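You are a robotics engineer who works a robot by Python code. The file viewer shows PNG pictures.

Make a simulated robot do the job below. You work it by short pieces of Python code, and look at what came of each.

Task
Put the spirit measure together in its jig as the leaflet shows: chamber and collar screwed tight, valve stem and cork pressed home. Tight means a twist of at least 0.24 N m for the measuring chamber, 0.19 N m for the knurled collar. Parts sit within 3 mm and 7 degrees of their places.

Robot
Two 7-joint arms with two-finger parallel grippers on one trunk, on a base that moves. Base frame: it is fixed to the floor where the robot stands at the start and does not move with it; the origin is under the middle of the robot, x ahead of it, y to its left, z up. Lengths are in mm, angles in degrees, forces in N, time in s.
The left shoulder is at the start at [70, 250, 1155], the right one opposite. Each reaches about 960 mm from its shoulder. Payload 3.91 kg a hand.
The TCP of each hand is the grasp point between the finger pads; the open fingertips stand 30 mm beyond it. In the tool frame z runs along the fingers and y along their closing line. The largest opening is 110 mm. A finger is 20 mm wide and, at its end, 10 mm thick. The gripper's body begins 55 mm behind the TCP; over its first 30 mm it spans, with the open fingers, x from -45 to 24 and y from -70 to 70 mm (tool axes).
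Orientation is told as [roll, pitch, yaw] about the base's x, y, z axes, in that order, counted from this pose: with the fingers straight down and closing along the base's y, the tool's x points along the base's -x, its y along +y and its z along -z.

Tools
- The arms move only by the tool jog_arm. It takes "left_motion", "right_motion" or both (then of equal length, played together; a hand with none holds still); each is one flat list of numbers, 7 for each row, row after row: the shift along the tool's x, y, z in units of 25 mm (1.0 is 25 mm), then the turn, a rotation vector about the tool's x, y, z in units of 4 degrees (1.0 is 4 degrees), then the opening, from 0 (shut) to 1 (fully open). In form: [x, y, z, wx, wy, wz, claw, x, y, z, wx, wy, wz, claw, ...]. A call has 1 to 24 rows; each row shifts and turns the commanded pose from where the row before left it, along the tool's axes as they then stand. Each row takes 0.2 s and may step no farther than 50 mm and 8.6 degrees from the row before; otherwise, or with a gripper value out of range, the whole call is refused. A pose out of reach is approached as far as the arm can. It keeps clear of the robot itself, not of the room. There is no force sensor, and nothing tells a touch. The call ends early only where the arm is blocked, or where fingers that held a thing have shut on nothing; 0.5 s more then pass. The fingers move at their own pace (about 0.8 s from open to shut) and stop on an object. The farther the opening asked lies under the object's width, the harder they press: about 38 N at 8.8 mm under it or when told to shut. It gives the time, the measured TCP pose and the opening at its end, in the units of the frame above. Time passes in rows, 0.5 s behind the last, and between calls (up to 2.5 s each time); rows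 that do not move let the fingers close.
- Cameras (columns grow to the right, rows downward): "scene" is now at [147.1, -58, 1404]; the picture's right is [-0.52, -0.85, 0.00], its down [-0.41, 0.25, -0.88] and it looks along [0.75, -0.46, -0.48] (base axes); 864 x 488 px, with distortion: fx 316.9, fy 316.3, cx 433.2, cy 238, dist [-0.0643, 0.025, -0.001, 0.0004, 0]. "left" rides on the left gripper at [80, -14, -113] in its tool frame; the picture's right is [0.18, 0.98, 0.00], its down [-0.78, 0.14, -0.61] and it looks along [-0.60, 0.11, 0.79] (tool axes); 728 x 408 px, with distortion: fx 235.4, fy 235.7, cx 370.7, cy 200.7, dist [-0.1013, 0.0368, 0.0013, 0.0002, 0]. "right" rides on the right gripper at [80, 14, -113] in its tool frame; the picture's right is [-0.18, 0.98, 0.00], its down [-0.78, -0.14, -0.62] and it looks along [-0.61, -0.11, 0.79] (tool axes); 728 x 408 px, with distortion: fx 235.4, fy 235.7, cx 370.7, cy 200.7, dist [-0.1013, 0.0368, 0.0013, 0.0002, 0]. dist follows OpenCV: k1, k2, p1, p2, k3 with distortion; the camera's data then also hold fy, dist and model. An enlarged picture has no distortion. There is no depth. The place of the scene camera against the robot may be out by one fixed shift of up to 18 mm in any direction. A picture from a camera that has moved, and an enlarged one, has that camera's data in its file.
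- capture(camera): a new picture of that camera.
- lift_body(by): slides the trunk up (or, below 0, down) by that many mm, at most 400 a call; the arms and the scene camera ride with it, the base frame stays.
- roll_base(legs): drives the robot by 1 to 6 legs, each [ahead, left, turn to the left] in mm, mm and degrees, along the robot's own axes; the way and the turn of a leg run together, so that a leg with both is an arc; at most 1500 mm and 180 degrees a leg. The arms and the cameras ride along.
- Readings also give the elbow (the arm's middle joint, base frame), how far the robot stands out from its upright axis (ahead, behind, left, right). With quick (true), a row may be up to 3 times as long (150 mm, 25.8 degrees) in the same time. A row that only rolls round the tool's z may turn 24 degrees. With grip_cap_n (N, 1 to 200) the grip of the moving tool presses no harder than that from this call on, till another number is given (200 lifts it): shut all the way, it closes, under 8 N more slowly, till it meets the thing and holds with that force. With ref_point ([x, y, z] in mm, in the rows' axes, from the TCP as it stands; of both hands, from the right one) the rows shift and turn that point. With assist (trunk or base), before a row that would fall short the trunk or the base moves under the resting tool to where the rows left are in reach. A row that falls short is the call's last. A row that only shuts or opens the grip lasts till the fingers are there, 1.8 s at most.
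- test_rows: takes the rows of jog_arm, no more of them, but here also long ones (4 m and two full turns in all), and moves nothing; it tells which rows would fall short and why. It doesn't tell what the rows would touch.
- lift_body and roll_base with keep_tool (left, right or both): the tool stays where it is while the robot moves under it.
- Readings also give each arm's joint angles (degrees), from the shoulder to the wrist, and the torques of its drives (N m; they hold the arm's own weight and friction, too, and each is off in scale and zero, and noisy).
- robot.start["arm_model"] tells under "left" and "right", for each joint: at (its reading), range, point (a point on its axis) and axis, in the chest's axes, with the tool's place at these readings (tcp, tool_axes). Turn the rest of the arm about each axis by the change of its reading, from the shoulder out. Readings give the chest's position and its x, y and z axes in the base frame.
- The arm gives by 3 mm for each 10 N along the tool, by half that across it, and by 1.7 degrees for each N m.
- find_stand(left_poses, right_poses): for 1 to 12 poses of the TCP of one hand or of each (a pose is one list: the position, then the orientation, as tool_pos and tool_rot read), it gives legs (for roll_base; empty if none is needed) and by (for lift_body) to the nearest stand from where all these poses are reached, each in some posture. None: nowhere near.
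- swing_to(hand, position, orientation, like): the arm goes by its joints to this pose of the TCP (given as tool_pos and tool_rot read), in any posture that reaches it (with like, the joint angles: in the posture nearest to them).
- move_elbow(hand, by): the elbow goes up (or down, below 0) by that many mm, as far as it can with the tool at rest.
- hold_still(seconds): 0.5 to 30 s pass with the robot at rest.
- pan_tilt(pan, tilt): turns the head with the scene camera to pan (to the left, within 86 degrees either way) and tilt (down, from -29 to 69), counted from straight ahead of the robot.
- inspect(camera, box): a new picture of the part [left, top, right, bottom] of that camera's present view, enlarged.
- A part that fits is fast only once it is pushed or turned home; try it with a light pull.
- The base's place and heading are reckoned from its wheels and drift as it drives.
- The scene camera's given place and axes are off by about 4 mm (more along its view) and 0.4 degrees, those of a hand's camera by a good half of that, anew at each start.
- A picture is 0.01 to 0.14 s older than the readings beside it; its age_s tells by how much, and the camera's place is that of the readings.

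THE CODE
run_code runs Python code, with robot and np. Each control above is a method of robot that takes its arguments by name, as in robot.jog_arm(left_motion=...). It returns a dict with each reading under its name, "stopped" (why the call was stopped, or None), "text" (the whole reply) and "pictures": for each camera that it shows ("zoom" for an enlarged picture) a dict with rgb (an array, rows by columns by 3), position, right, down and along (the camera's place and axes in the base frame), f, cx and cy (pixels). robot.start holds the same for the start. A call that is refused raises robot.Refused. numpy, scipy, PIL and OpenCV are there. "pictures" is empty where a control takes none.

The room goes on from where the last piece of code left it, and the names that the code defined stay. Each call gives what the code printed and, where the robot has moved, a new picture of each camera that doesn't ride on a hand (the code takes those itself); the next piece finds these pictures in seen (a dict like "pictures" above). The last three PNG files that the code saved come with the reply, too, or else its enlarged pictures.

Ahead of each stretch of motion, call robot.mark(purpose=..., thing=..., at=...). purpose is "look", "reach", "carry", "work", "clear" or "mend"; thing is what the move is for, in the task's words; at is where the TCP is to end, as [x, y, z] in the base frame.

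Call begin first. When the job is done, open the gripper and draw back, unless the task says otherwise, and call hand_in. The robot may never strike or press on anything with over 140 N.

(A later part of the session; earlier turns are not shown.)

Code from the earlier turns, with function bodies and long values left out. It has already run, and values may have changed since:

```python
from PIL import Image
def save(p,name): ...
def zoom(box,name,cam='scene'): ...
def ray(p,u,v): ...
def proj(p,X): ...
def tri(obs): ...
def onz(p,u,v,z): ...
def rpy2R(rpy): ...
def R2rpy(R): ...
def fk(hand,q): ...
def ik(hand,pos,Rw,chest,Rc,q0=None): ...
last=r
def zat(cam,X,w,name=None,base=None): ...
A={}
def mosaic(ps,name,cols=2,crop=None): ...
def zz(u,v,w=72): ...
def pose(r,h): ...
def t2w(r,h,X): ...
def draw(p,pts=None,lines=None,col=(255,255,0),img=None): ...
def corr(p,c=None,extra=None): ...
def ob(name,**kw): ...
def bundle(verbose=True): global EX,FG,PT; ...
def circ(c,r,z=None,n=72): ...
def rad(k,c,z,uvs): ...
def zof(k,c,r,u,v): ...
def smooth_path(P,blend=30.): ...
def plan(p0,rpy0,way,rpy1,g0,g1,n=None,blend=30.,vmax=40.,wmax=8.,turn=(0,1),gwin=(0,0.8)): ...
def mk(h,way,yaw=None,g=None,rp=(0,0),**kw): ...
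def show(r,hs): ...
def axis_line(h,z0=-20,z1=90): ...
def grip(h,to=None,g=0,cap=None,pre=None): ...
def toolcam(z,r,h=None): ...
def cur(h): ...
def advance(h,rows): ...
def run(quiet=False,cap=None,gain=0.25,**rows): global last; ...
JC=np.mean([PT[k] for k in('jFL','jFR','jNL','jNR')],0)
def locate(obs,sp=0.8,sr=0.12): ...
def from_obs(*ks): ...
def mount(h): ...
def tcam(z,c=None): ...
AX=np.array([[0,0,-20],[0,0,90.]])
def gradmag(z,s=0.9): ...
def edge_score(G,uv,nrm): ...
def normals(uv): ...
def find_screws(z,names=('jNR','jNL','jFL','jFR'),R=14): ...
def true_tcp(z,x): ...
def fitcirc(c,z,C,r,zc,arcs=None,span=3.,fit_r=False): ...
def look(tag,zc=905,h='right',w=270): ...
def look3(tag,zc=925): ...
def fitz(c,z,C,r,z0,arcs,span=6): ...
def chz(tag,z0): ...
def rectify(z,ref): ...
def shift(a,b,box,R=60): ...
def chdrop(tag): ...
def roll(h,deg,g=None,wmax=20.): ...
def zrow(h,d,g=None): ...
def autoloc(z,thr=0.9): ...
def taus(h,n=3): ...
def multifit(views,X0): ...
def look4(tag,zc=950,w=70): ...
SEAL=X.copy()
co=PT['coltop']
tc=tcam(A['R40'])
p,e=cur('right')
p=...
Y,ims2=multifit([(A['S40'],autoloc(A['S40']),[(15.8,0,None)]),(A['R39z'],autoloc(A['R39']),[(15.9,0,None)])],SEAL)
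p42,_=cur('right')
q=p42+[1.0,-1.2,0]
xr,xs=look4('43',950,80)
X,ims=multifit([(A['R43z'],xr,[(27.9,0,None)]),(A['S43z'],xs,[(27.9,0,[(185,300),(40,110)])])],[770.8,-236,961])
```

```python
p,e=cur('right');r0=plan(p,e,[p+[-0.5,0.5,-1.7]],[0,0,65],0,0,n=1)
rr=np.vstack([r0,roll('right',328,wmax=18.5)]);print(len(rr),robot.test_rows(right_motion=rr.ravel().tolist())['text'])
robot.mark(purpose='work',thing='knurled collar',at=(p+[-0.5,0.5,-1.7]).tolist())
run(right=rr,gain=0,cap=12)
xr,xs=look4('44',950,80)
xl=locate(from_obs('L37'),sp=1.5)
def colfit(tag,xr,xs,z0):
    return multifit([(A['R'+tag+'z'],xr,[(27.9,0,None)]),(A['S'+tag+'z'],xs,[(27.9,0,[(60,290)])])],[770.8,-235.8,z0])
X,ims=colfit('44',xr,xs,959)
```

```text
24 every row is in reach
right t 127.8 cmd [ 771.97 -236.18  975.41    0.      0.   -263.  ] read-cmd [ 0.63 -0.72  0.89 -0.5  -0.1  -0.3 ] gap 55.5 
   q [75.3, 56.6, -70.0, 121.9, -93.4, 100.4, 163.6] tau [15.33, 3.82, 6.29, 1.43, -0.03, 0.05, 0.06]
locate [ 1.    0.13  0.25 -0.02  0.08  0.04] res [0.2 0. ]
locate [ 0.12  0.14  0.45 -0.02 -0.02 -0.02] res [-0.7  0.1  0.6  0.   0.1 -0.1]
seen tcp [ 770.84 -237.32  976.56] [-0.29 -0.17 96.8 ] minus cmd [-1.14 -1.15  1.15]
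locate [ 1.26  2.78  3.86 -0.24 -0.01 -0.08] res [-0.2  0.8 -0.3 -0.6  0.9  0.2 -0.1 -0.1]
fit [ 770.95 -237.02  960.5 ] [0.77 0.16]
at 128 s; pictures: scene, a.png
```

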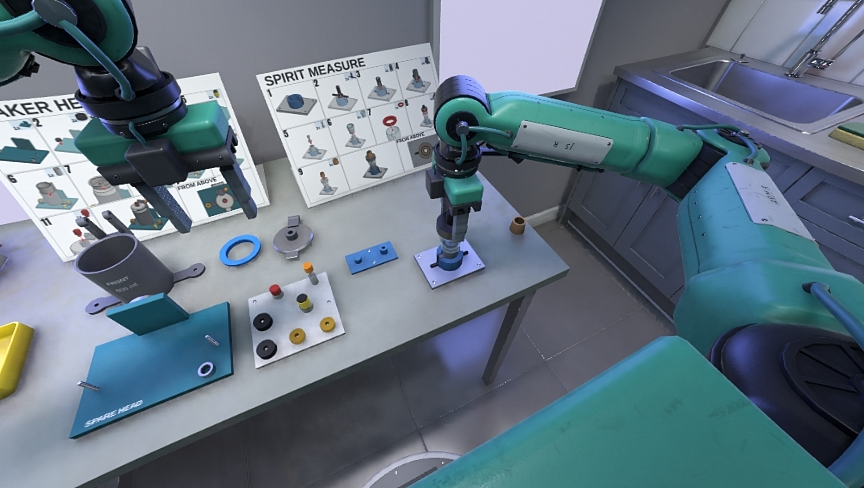

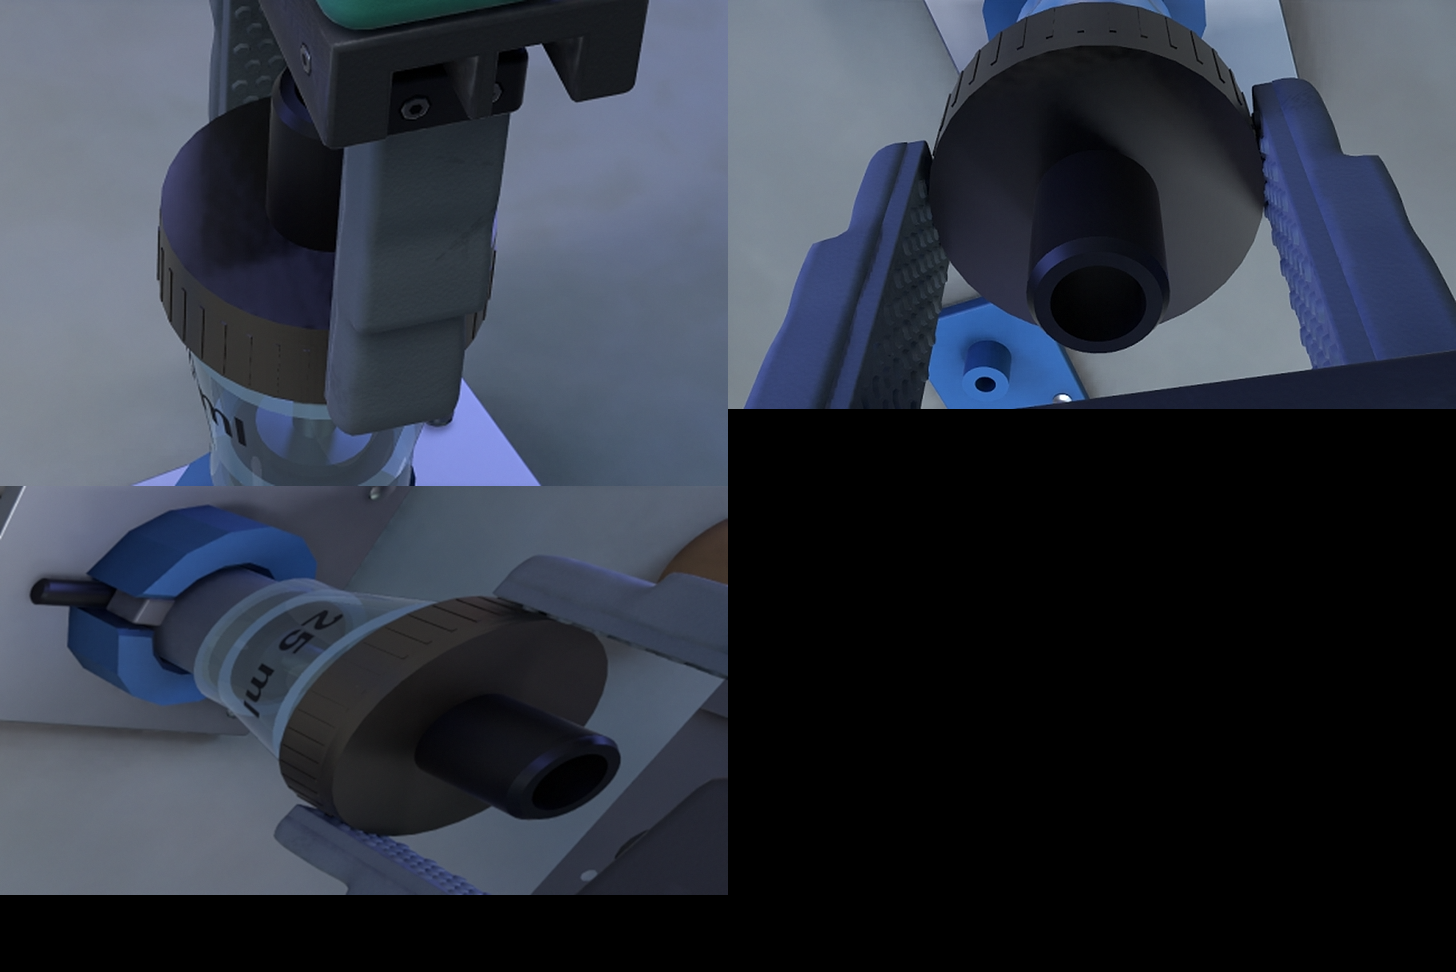

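```python
run(right=np.vstack([zrow('right',0,70),roll('right',-328,g=70,wmax=22)]),gain=0)
run(right=zrow('right',0,0),gain=0)
xr,xs=look4('45',950,80)
run(right=np.vstack([zrow('right',1.5),roll('right',230,wmax=17)]),gain=0)
xr,xs=look4('46',950,80)
mosaic([A['L43z'],rectify(A['L45z'],A['L43z']),A['R45z'],rectify(A['R46z'],A['R45z'])],'b.png')
```

```text
right t 132.5 cmd [ 771.97 -236.18  975.41    0.      0.     65.  ] read-cmd [ 0.53  0.48 -1.01  0.1  -0.2  -0.  ] gap 70.3 
   q [77.4, 57.0, -73.0, 121.7, -92.7, 98.7, -164.7] tau [16.92, 3.4, 6.92, 1.21, 0.09, -0.05, 0.12]
right t 133.9 cmd [ 771.97 -236.18  975.41    0.      0.     65.  ] read-cmd [0.53 0.68 0.99 0.1  0.2  0.1 ] gap 55.1 
   q [77.5, 56.7, -73.1, 121.5, -92.6, 99.2, -164.6] tau [17.77, 2.34, 6.93, 0.67, 0.03, -0.08, 0.04]
locate [ 0.14 -0.06 -0.09 -0.04  0.08 -0.11] res [-0.4 -0.9  0.2  0.4  0.3  0.4]
locate [ 0.09  0.28  0.24 -0.01 -0.03 -0.05] res [-0.7  0.2  0.6  0.4  0.2 -0.2 -0.1 -0.4]
seen tcp [ 771.32 -236.43  975.25] [ 0.09  0.22 65.14] minus cmd [-0.66 -0.26 -0.16]
right t 138.2 cmd [ 771.97 -236.18  973.91    0.      0.   -165.  ] read-cmd [ 0.13 -0.52  0.99  0.    0.1  -0.1 ] gap 55.0 
   q [75.6, 56.6, -70.8, 121.8, -93.3, 100.1, 65.5] tau [16.83, 3.87, 7.14, 1.12, 0.18, 0.0, 0.07]
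locate [-0.16  1.1   0.48 -0.09  0.01 -0.11] res [-0.2 -0.4 -0.1  0.8  0.3 -0.1]
locate [ 0.1   0.24  0.37 -0.02 -0.02 -0.04] res [-0.4  0.3  0.3  0.1  0.4  0.  -0.4 -0.3]
seen tcp [ 770.88 -235.89  973.08] [  -0.01   -0.02 -165.  ] minus cmd [-1.09  0.29 -0.83]
at 138 s; pictures: scene, a.png, b.png
```

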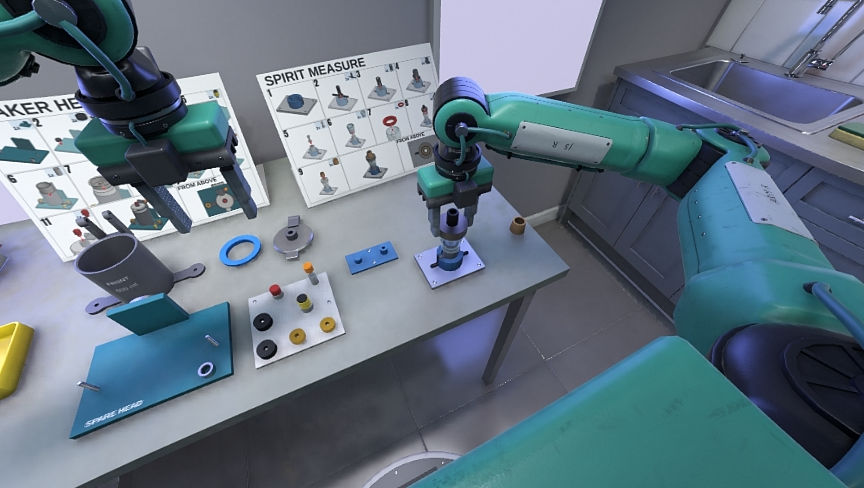

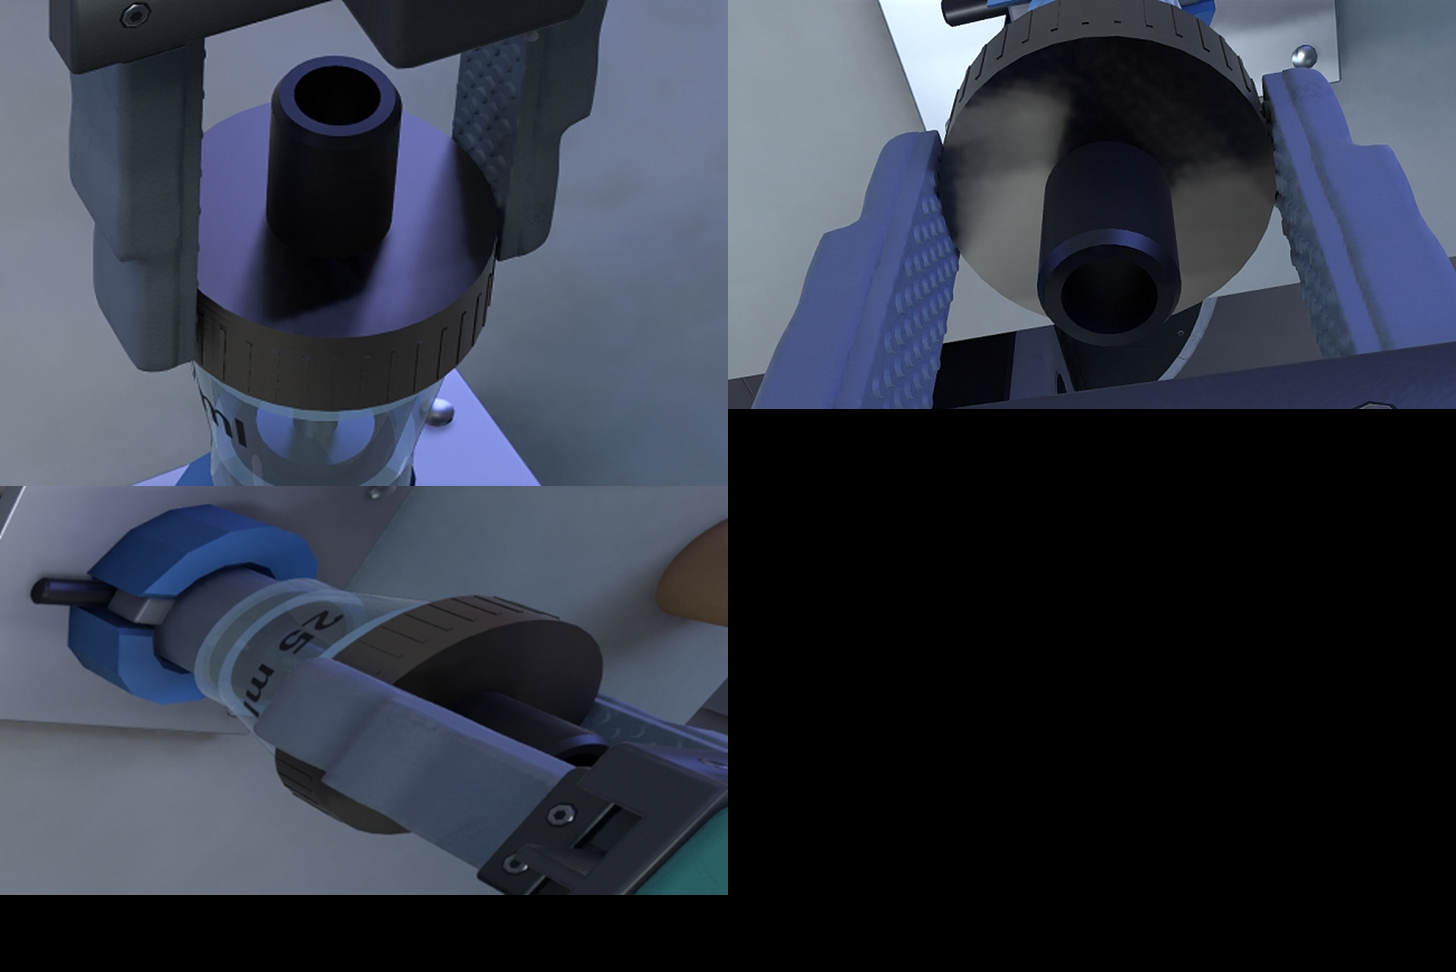

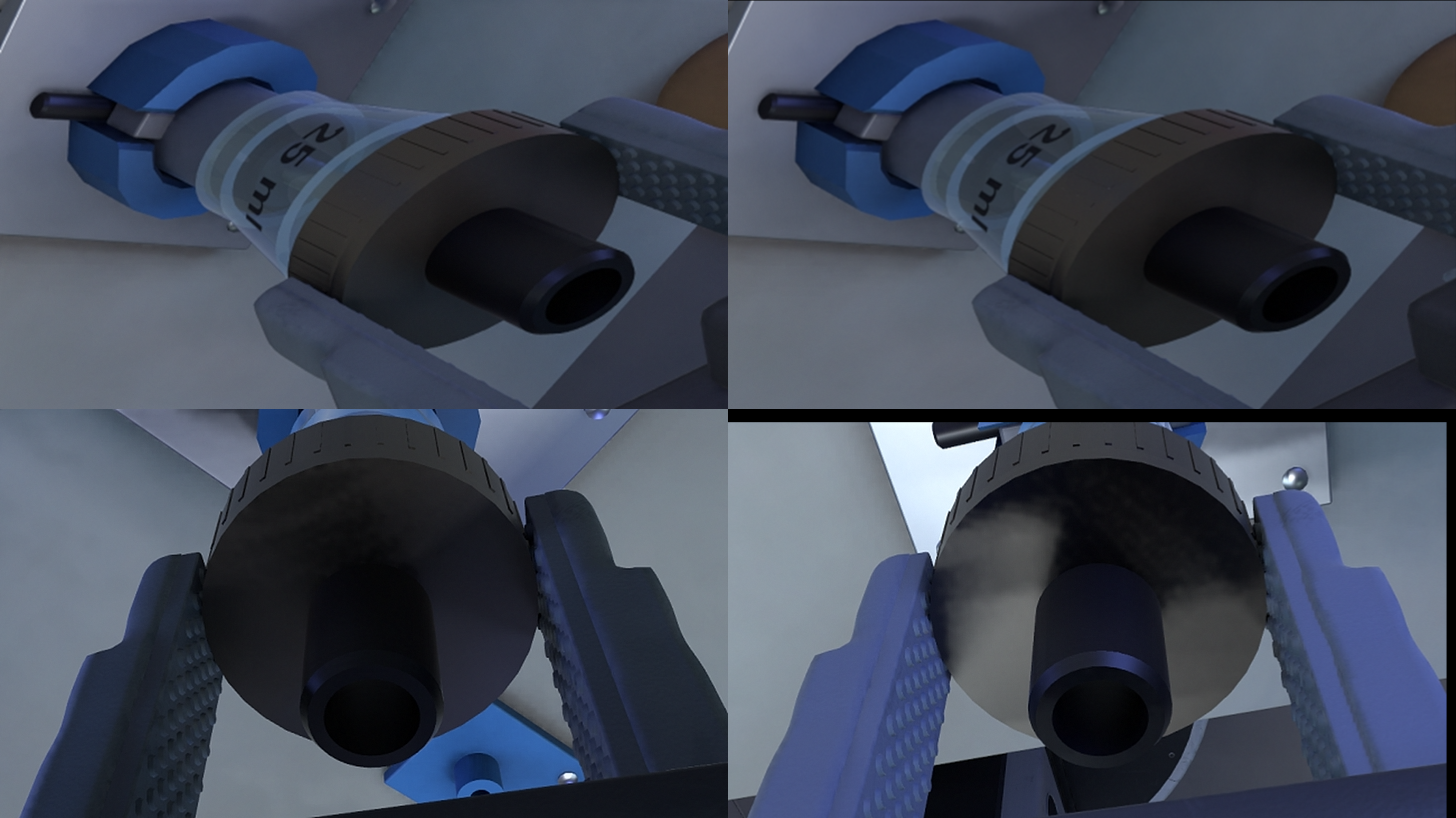

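```python
run(right=np.vstack([zrow('right',0.6),roll('right',98,wmax=15)]),gain=0)
xr,xs=look4('47',950,80)
mosaic([A['R45z'],rectify(A['R47z'],A['R45z'])],'b.png')
```

```text
right t 140.6 cmd [ 771.97 -236.18  973.31    0.      0.   -263.  ] read-cmd [ 1.73 -0.72  1.19  0.1  -0.1  -0.2 ] gap 55.0 
   q [73.9, 56.3, -68.8, 121.6, -93.7, 101.1, 163.3] tau [16.89, 4.56, 7.12, 1.51, 0.04, 0.04, 0.09]
locate [ 0.08  0.4   0.22 -0.04  0.01 -0.  ] res [0.  0.1]
locate [ 0.07  0.11  0.54 -0.03 -0.03 -0.04] res [-0.7  0.   0.5 -0.1  0.1  0.2]
seen tcp [ 771.44 -236.79  972.63] [ 0.05 -0.01 96.87] minus cmd [-0.53 -0.61 -0.68]
at 141 s; pictures: scene, a.png, b.png
```

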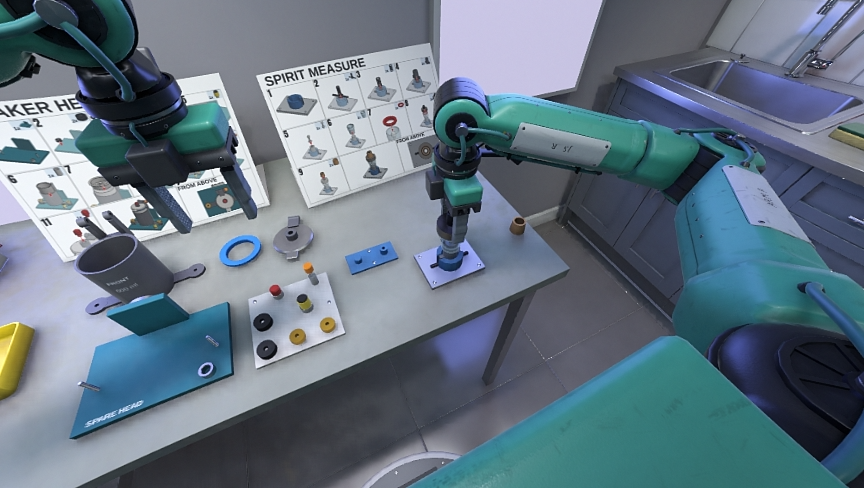

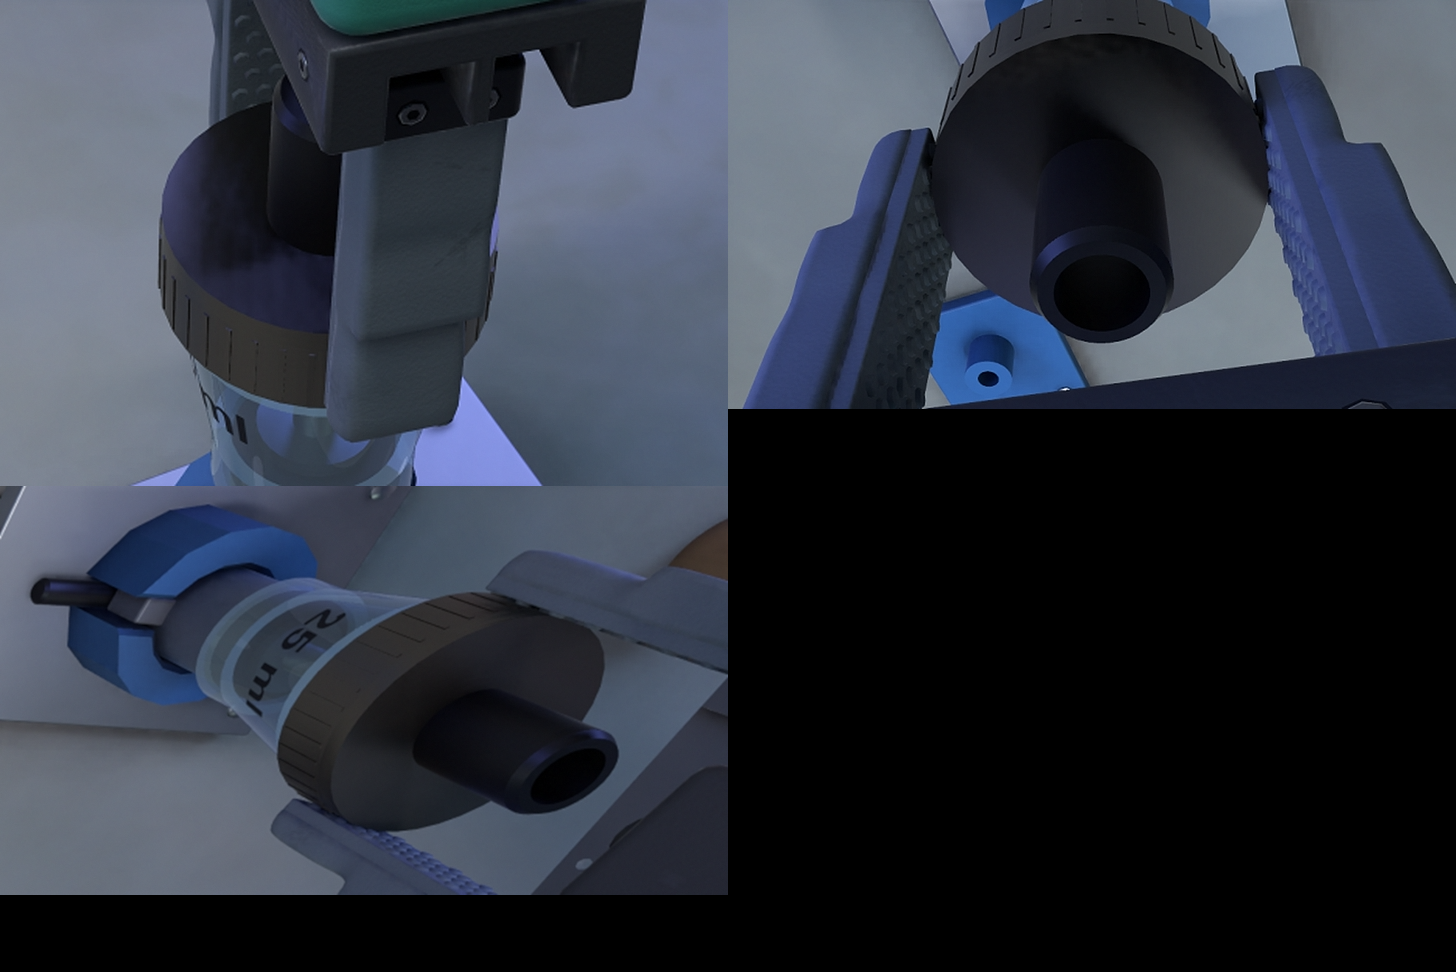

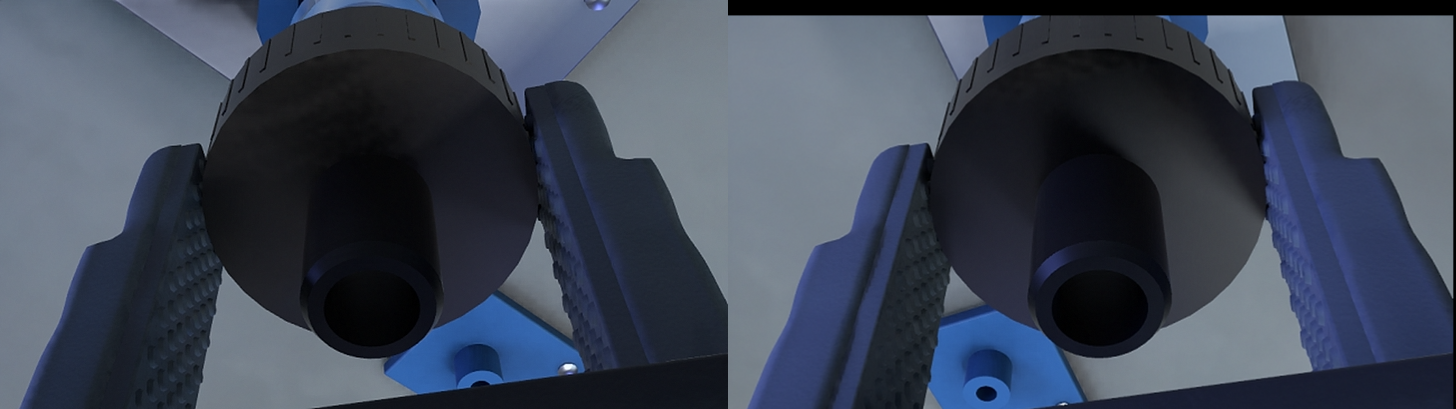

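```python
run(right=np.vstack([zrow('right',0,70),roll('right',-180,g=70,wmax=22),zrow('right',0,0)]),gain=0)
A['R48z']=zat('right',[JC[0],JC[1],950],180)
run(right=np.vstack([zrow('right',0.6),roll('right',85,wmax=11)]),gain=0)
xr,xs=look4('49',950,80)
mosaic([A['R48z'],rectify(A['R49z'],A['R48z'])],'b.png')
```

```text
right t 145.1 cmd [ 771.97 -236.18  973.31    0.      0.    -83.  ] read-cmd [-0.67 -0.92  0.19  0.    0.   -0.  ] gap 55.0 
   q [76.9, 56.9, -72.5, 121.7, -92.9, 99.2, -16.7] tau [16.88, 3.85, 7.0, 0.96, 0.13, 0.03, 0.05]
right t 147.6 cmd [ 771.97 -236.18  972.71    0.      0.   -168.  ] read-cmd [ 0.23 -1.52  0.29  0.1   0.1   0.7 ] gap 55.7 
   q [75.8, 56.7, -71.1, 121.9, -93.4, 99.8, 67.8] tau [16.7, 4.19, 7.02, 1.32, 0.17, -0.04, 0.32]
locate [-0.79  0.47  0.63 -0.05 -0.05 -0.12] res [-0.5 -0.3  0.1  0.7  0.2 -0.3]
locate [ 0.02  0.24  0.34 -0.03 -0.01 -0.05] res [-0.6  0.2  0.2 -0.   0.3  0.4  0.  -0.5]
seen tcp [ 770.46 -236.37  972.02] [  -0.03    0.09 -167.28] minus cmd [-1.52 -0.19 -0.69]
at 148 s; pictures: scene, a.png, b.png
```

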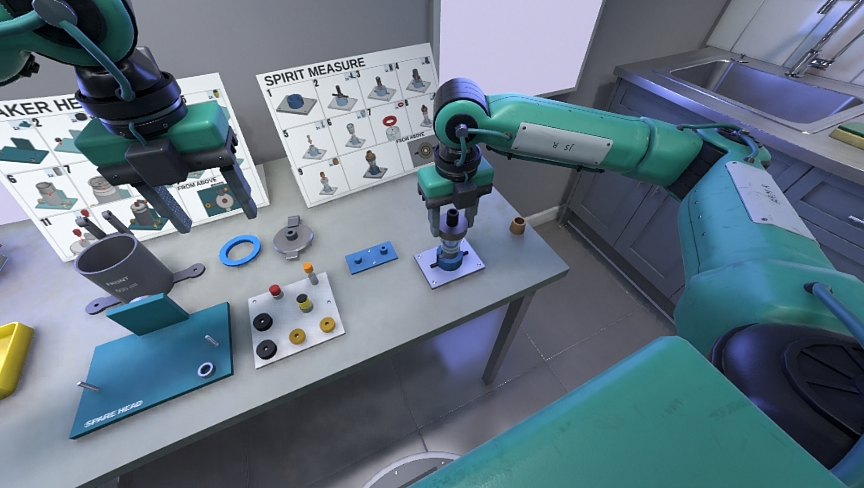

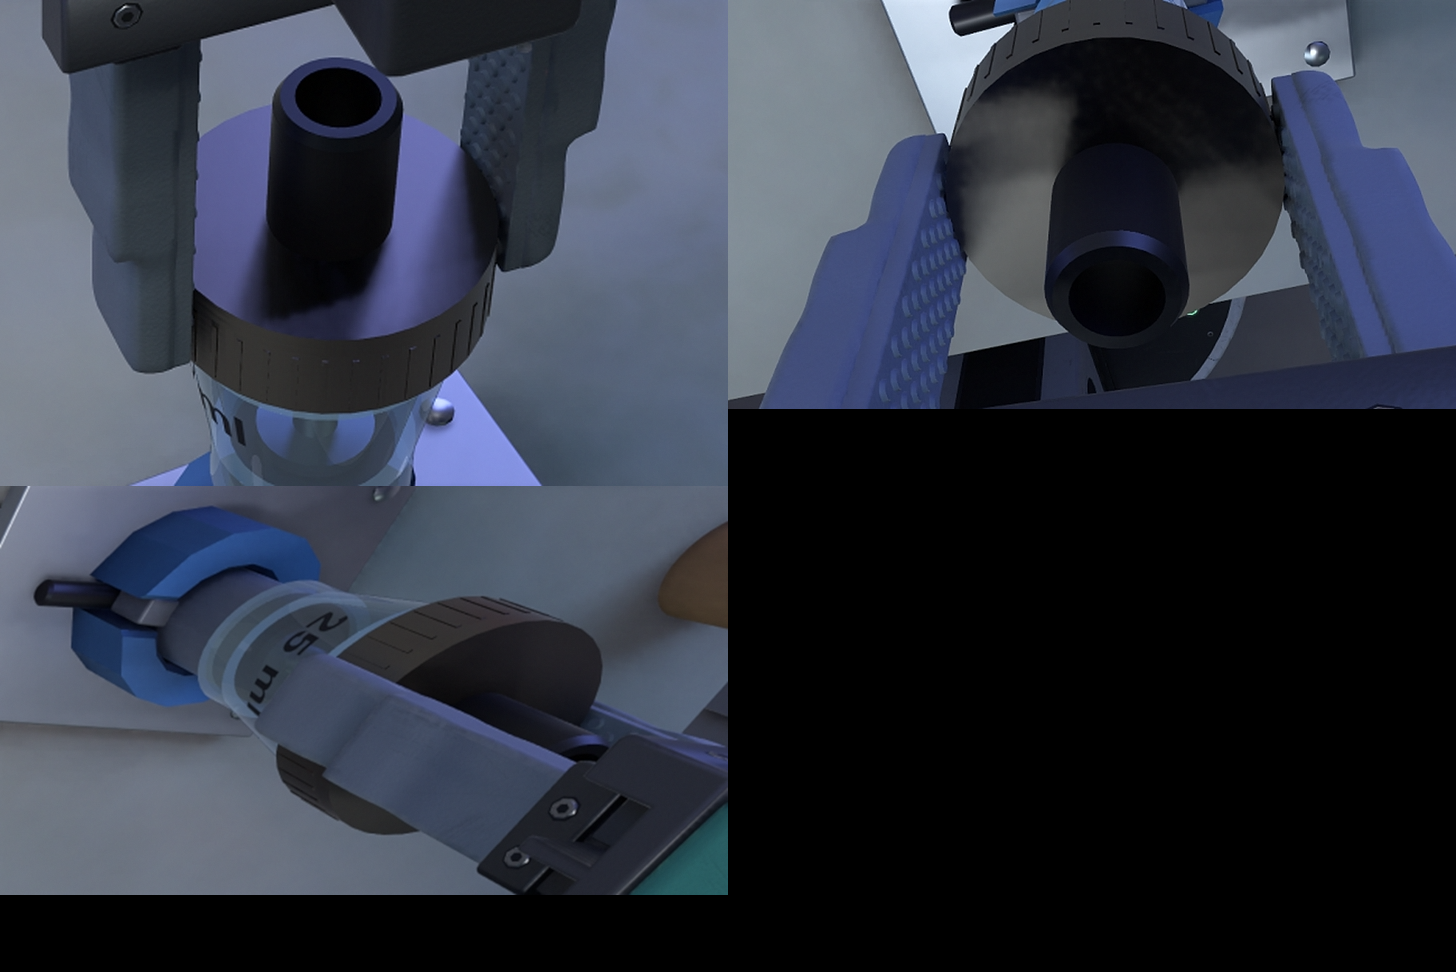

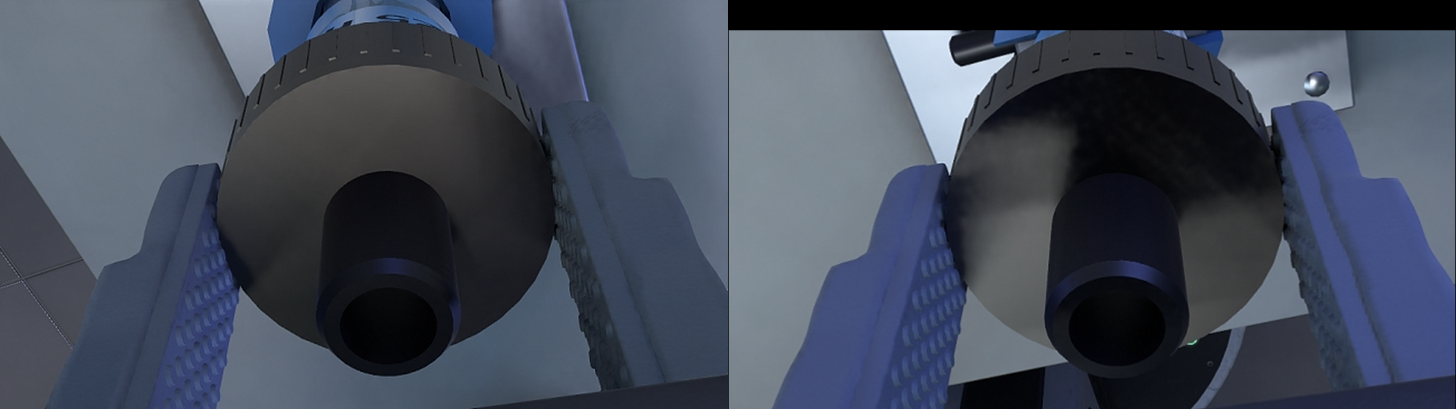

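```python
run(right=np.vstack([zrow('right',0,0),roll('right',17,wmax=4.5)]),gain=0,cap=16)
print(taus('right',1))
xr,xs=look4('50',950,80)
mosaic([A['S49z'],rectify(A['S50z'],A['S49z'])],'b.png',2,(130,700))
```

```text
right t 149.1 cmd [ 771.97 -236.18  972.71    0.      0.   -185.  ] read-cmd [ 0.63 -1.52  0.39  0.    0.1   0.6 ] gap 55.7 
   q [75.3, 56.6, -70.6, 121.8, -93.5, 100.2, 84.7] tau [17.07, 3.91, 7.0, 0.73, 0.0, 0.18, 0.28]
[(0.23, 175.7)]
locate [-0.52  1.    0.51 -0.13 -0.06 -0.22] res [-0.5 -0.2  0.7 -0.3 -0.3  0.9]
locate [ 0.14  0.23  0.16 -0.02 -0.02 -0.01] res [-0.6  0.3  0.8  0.2 -0.1 -0.3 -0.  -0.2]
seen tcp [ 771.42 -236.41  972.83] [ -0.1   -0.1  175.85] minus cmd [-0.56 -0.24  0.12]
at 150 s; pictures: scene, a.png, b.png
```

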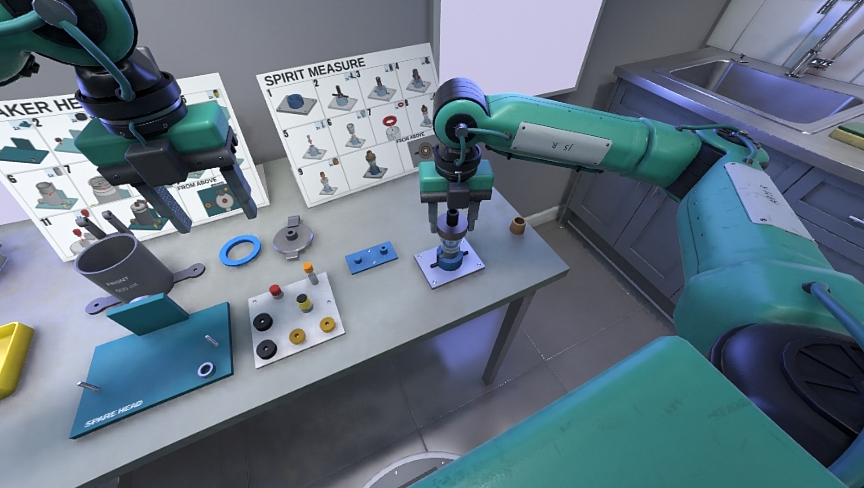

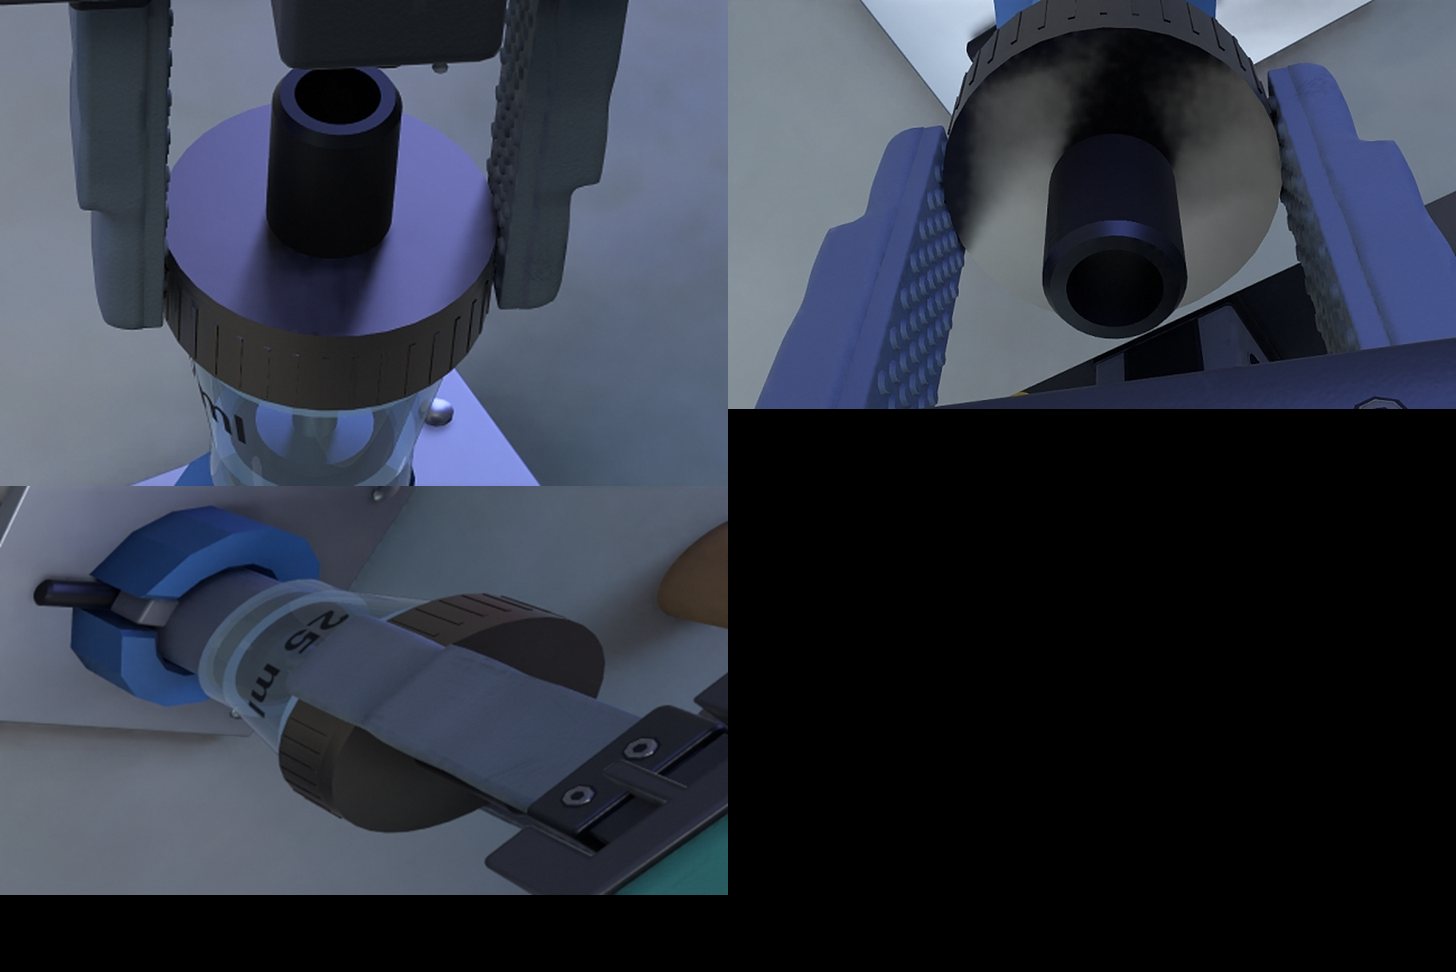

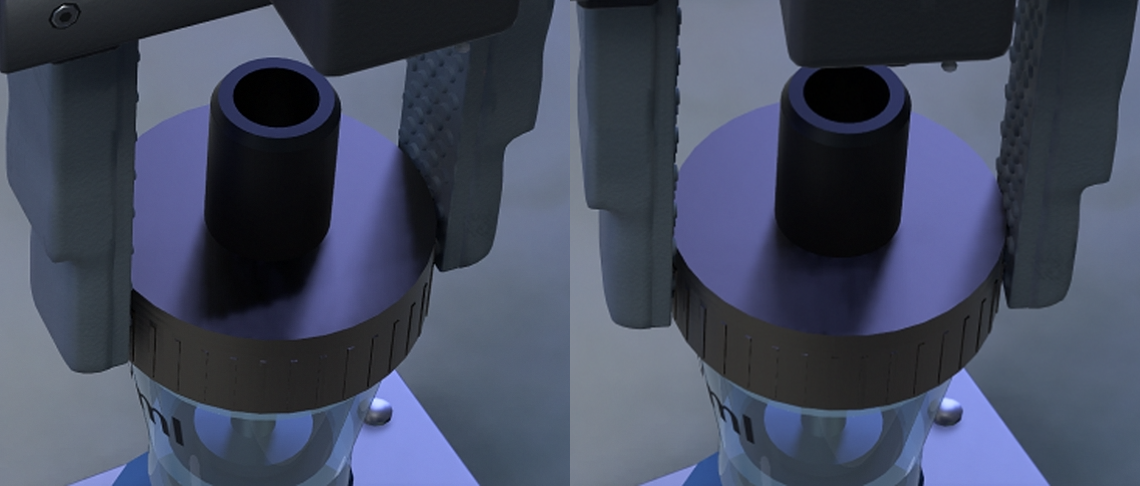

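```python
run(right=np.vstack([zrow('right',0,0),roll('right',12,wmax=3.5)]),gain=0,cap=23)
print(taus('right',1))
xr,xs=look4('51',950,80)
mosaic([A['S50z'],rectify(A['S51z'],A['S50z'])],'a.png',2,(130,700))
```

```text
right t 151.7 cmd [ 771.97 -236.18  972.71    0.      0.   -197.  ] read-cmd [ 0.63 -1.72  0.39 -0.1   0.1   1.2 ] gap 54.9 
   q [74.9, 56.5, -70.1, 121.7, -93.5, 100.3, 96.1] tau [15.61, 4.57, 6.38, 0.14, -0.21, -0.03, 0.58]
[(0.58, 164.2)]
locate [-0.52  1.36  0.61 -0.13  0.04 -0.18] res [-0.  -0.3 -0.6  0.5  0.5  0.1]
locate [ 0.1   0.24  0.37 -0.02 -0.02 -0.04] res [-0.4  0.3  0.3  0.1  0.4  0.  -0.4 -0.3]
seen tcp [ 771.02 -236.46  973.01] [ -0.09   0.01 164.26] minus cmd [-0.95 -0.28  0.31]
at 152 s; pictures: scene, a.png
```

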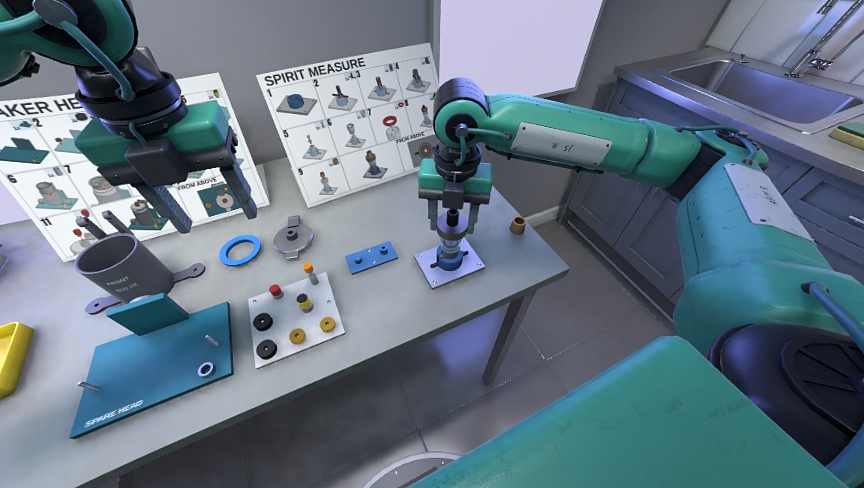

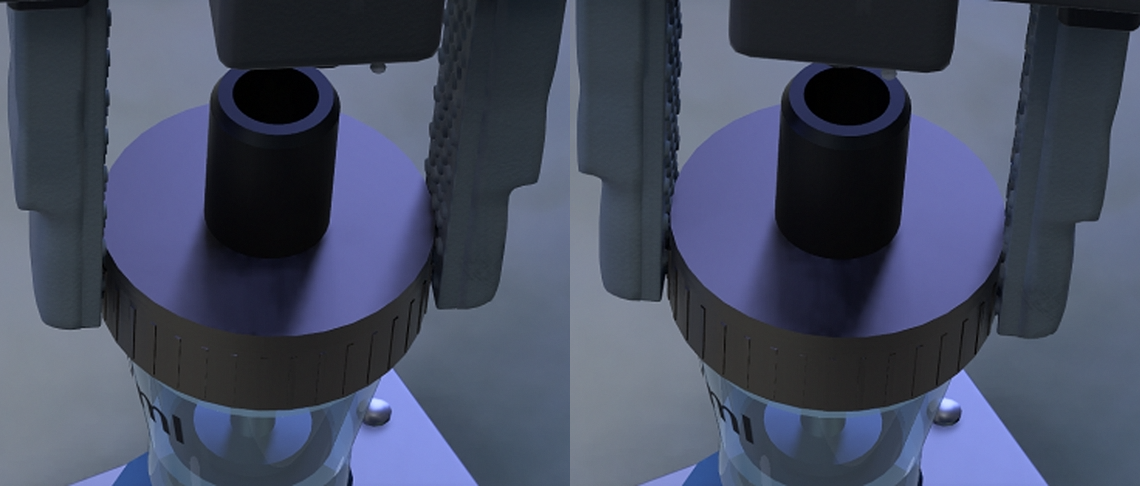

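```python
ck=PT['corktop'];z=zat('scene',ck,70);print('cork now',fitcirc(corr(z,None,xs),z,ck,11,ck[2],None,span=3))
p,_=cur('right')
robot.mark(purpose='clear',thing='knurled collar',at=[p[0],p[1],1030])
run(right=zrow('right',0,70),gain=0,quiet=True)
T=[ck[0]+0.8,ck[1],874]
robot.mark(purpose='reach',thing='cork',at=T)
run(right=mk('right',[[p[0],p[1],1036],[T[0],T[1],1030],T],g=52,gwin=(.35,.8),vmax=30,blend=[22,70]),cap=200)
A['R52']=zat('right',[ck[0],ck[1],855],170);tc=tcam(A['R52'])
Image.fromarray(draw(tc,lines=[AX,circ([0,0,7.5],11)])).save('a.png')
for z in(6,7,8): print(z,fitcirc(tc,A['R52'],[0,0],11,z,None,span=2.4,fit_r=True))
A['S52']=zat('scene',[800,-310,900],190,'b.png');A['S52j']=zat('scene',[JC[0],JC[1],905],150);A['S52z']=zat('scene',[JC[0],JC[1],960],80);A['S52c']=zat('scene',ck,70)
A['L52']=zat('left',[JC[0],JC[1],915],220,'c.png')
```

```text
cork now (array([ 841.79, -406.33,   11.  ]), np.float64(0.8000000000000002))
right t 156.4 cmd [ 842.83 -406.45  874.      0.      0.   -197.  ] read-cmd [ 0.87 -2.45 -2.1  -0.2   0.    0.2 ] gap 50.7 
   q [64.6, 74.8, -74.1, 109.3, -99.1, 83.7, 67.7] tau [13.77, 9.94, 7.39, 2.51, 0.02, -0.1, 0.08]
6 (array([-1.14, -1.86, 10.88]), np.float64(0.8000000000000002))
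7 (array([-1.8 , -1.98, 10.94]), np.float64(0.8000000000000002))
8 (array([-2.46, -2.1 , 11.06]), np.float64(0.8000000000000002))
at 156 s; pictures: scene, a.png, b.png, c.png
```

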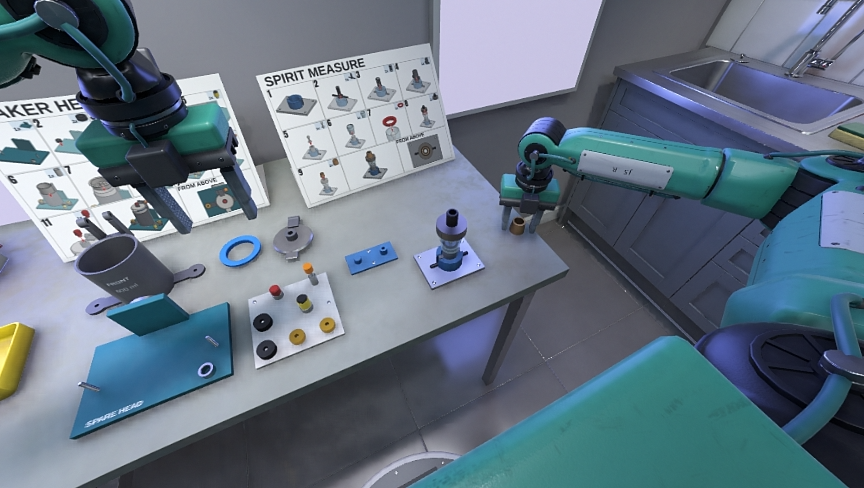

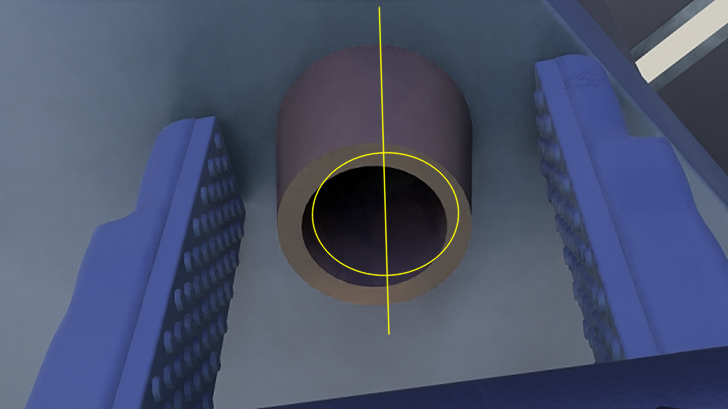

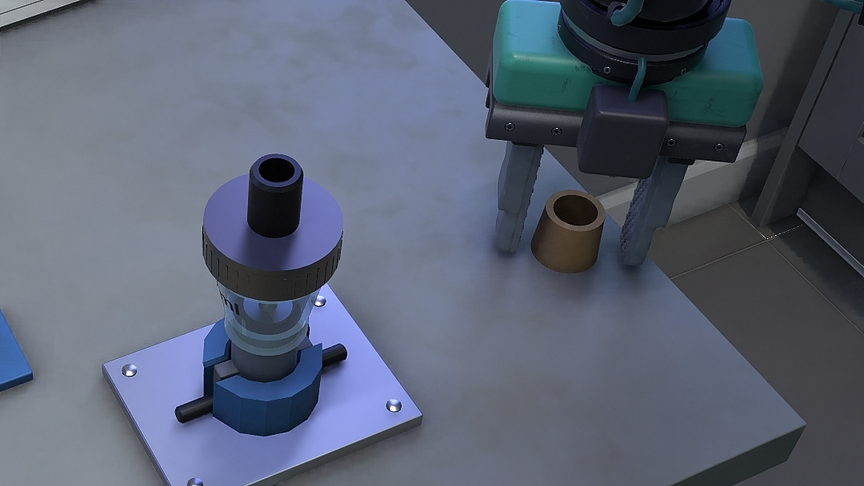

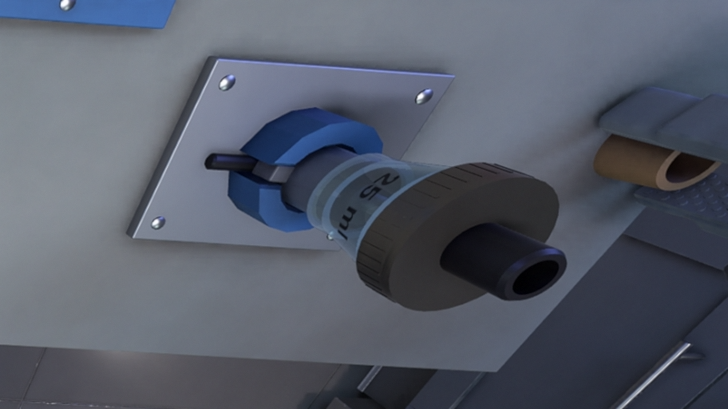

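```python
ob('jFL',L52=(227,82.5));ob('jFR',L52=(424.5,97));ob('jNL',L52=(158,223));ob('cFR',L52=(455,75))
xl=locate(from_obs('L52'),sp=1.5);xs=autoloc(A['S52j'])
SPT,ims=multifit([(A['S52z'],xs,[(6.8,0,None),(27.9,-26.5,None)]),(A['L52'],xl,[(6.8,0,None),(27.9,-26.5,None)])],[770.8,-236.2,983.3])
SPT2,_=multifit([(A['S51z'],autoloc(A['S51']),[(6.8,0,None),(27.9,-26.5,None)]),(A['R51z'],xr,[(6.8,0,None),(27.9,-26.5,None)])],[770.8,-236.2,983.3])
mosaic(ims,'c.png',1)
p,e=cur('right');grip('right',p+rpy2R(e)@[-1.6,-1.9,0],pre=43)
A['R53']=zat('right',[ck[0],ck[1],855],170)
if 29<last['right_finger_gap']<35:
    p,_=cur('right');T=[SPT[0]+0.8,SPT[1]+0.2,p[2]+151]
    robot.mark(purpose='carry',thing='cork',at=[T[0],T[1],992])
    run(right=mk('right',[[p[0],p[1],1044],[T[0],T[1],1044],T],vmax=28,blend=[85,18]))
    xr,xs=look4('54',995,80)
```

```text
locate [ 0.52  2.05  2.93 -0.17 -0.05 -0.06] res [ 0.1  0.5 -0.6 -1.2  0.5  0.4  0.1  0.2]
locate [ 0.04  0.18  0.4  -0.03 -0.01 -0.01] res [-0.6  0.   0.3  0.   0.2 -0. ]
fit [ 770.65 -236.7   983.51] [0.89 0.54 0.88 0.37]
locate [ 0.1   0.24  0.37 -0.02 -0.02 -0.04] res [-0.4  0.3  0.3  0.1  0.4  0.  -0.4 -0.3]
fit [ 770.77 -237.07  983.57] [0.94 0.55 0.18 0.25]
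right t 157.7 cmd [ 842.07 -404.78  873.48    0.      0.   -197.  ] read-cmd [ 1.43 -0.82 -0.58  0.1   0.    0.3 ] gap 31.8 
   q [64.6, 74.4, -74.1, 109.6, -99.4, 84.1, 68.4] tau [13.91, 8.7, 7.26, 1.94, 0.09, -0.06, 0.03]
right t 161.4 cmd [ 771.45 -236.5  1024.33    0.      0.   -197.  ] read-cmd [-0.25  1.3   0.07  0.1   0.    0.3 ] gap 31.8 
   q [83.5, 56.3, -72.1, 121.1, -86.9, 102.6, 98.2] tau [17.83, 2.26, 7.11, 0.56, 0.16, 0.07, 0.08]
locate [-0.57  0.44  0.57 -0.09 -0.01 -0.14] res [-0.3 -0.2 -0.1 -0.1 -0.1  0.4  0.3  0.1]
locate [ 0.08  0.18  0.19 -0.02 -0.02  0.01] res [-0.4  0.1  0.5  0.2 -0.  -0.3]
seen tcp [ 770.36 -236.08 1023.6 ] [ -0.05  -0.01 163.3 ] minus cmd [-1.02  0.1  -0.74]
at 161 s; pictures: scene, c.png, a.png
```

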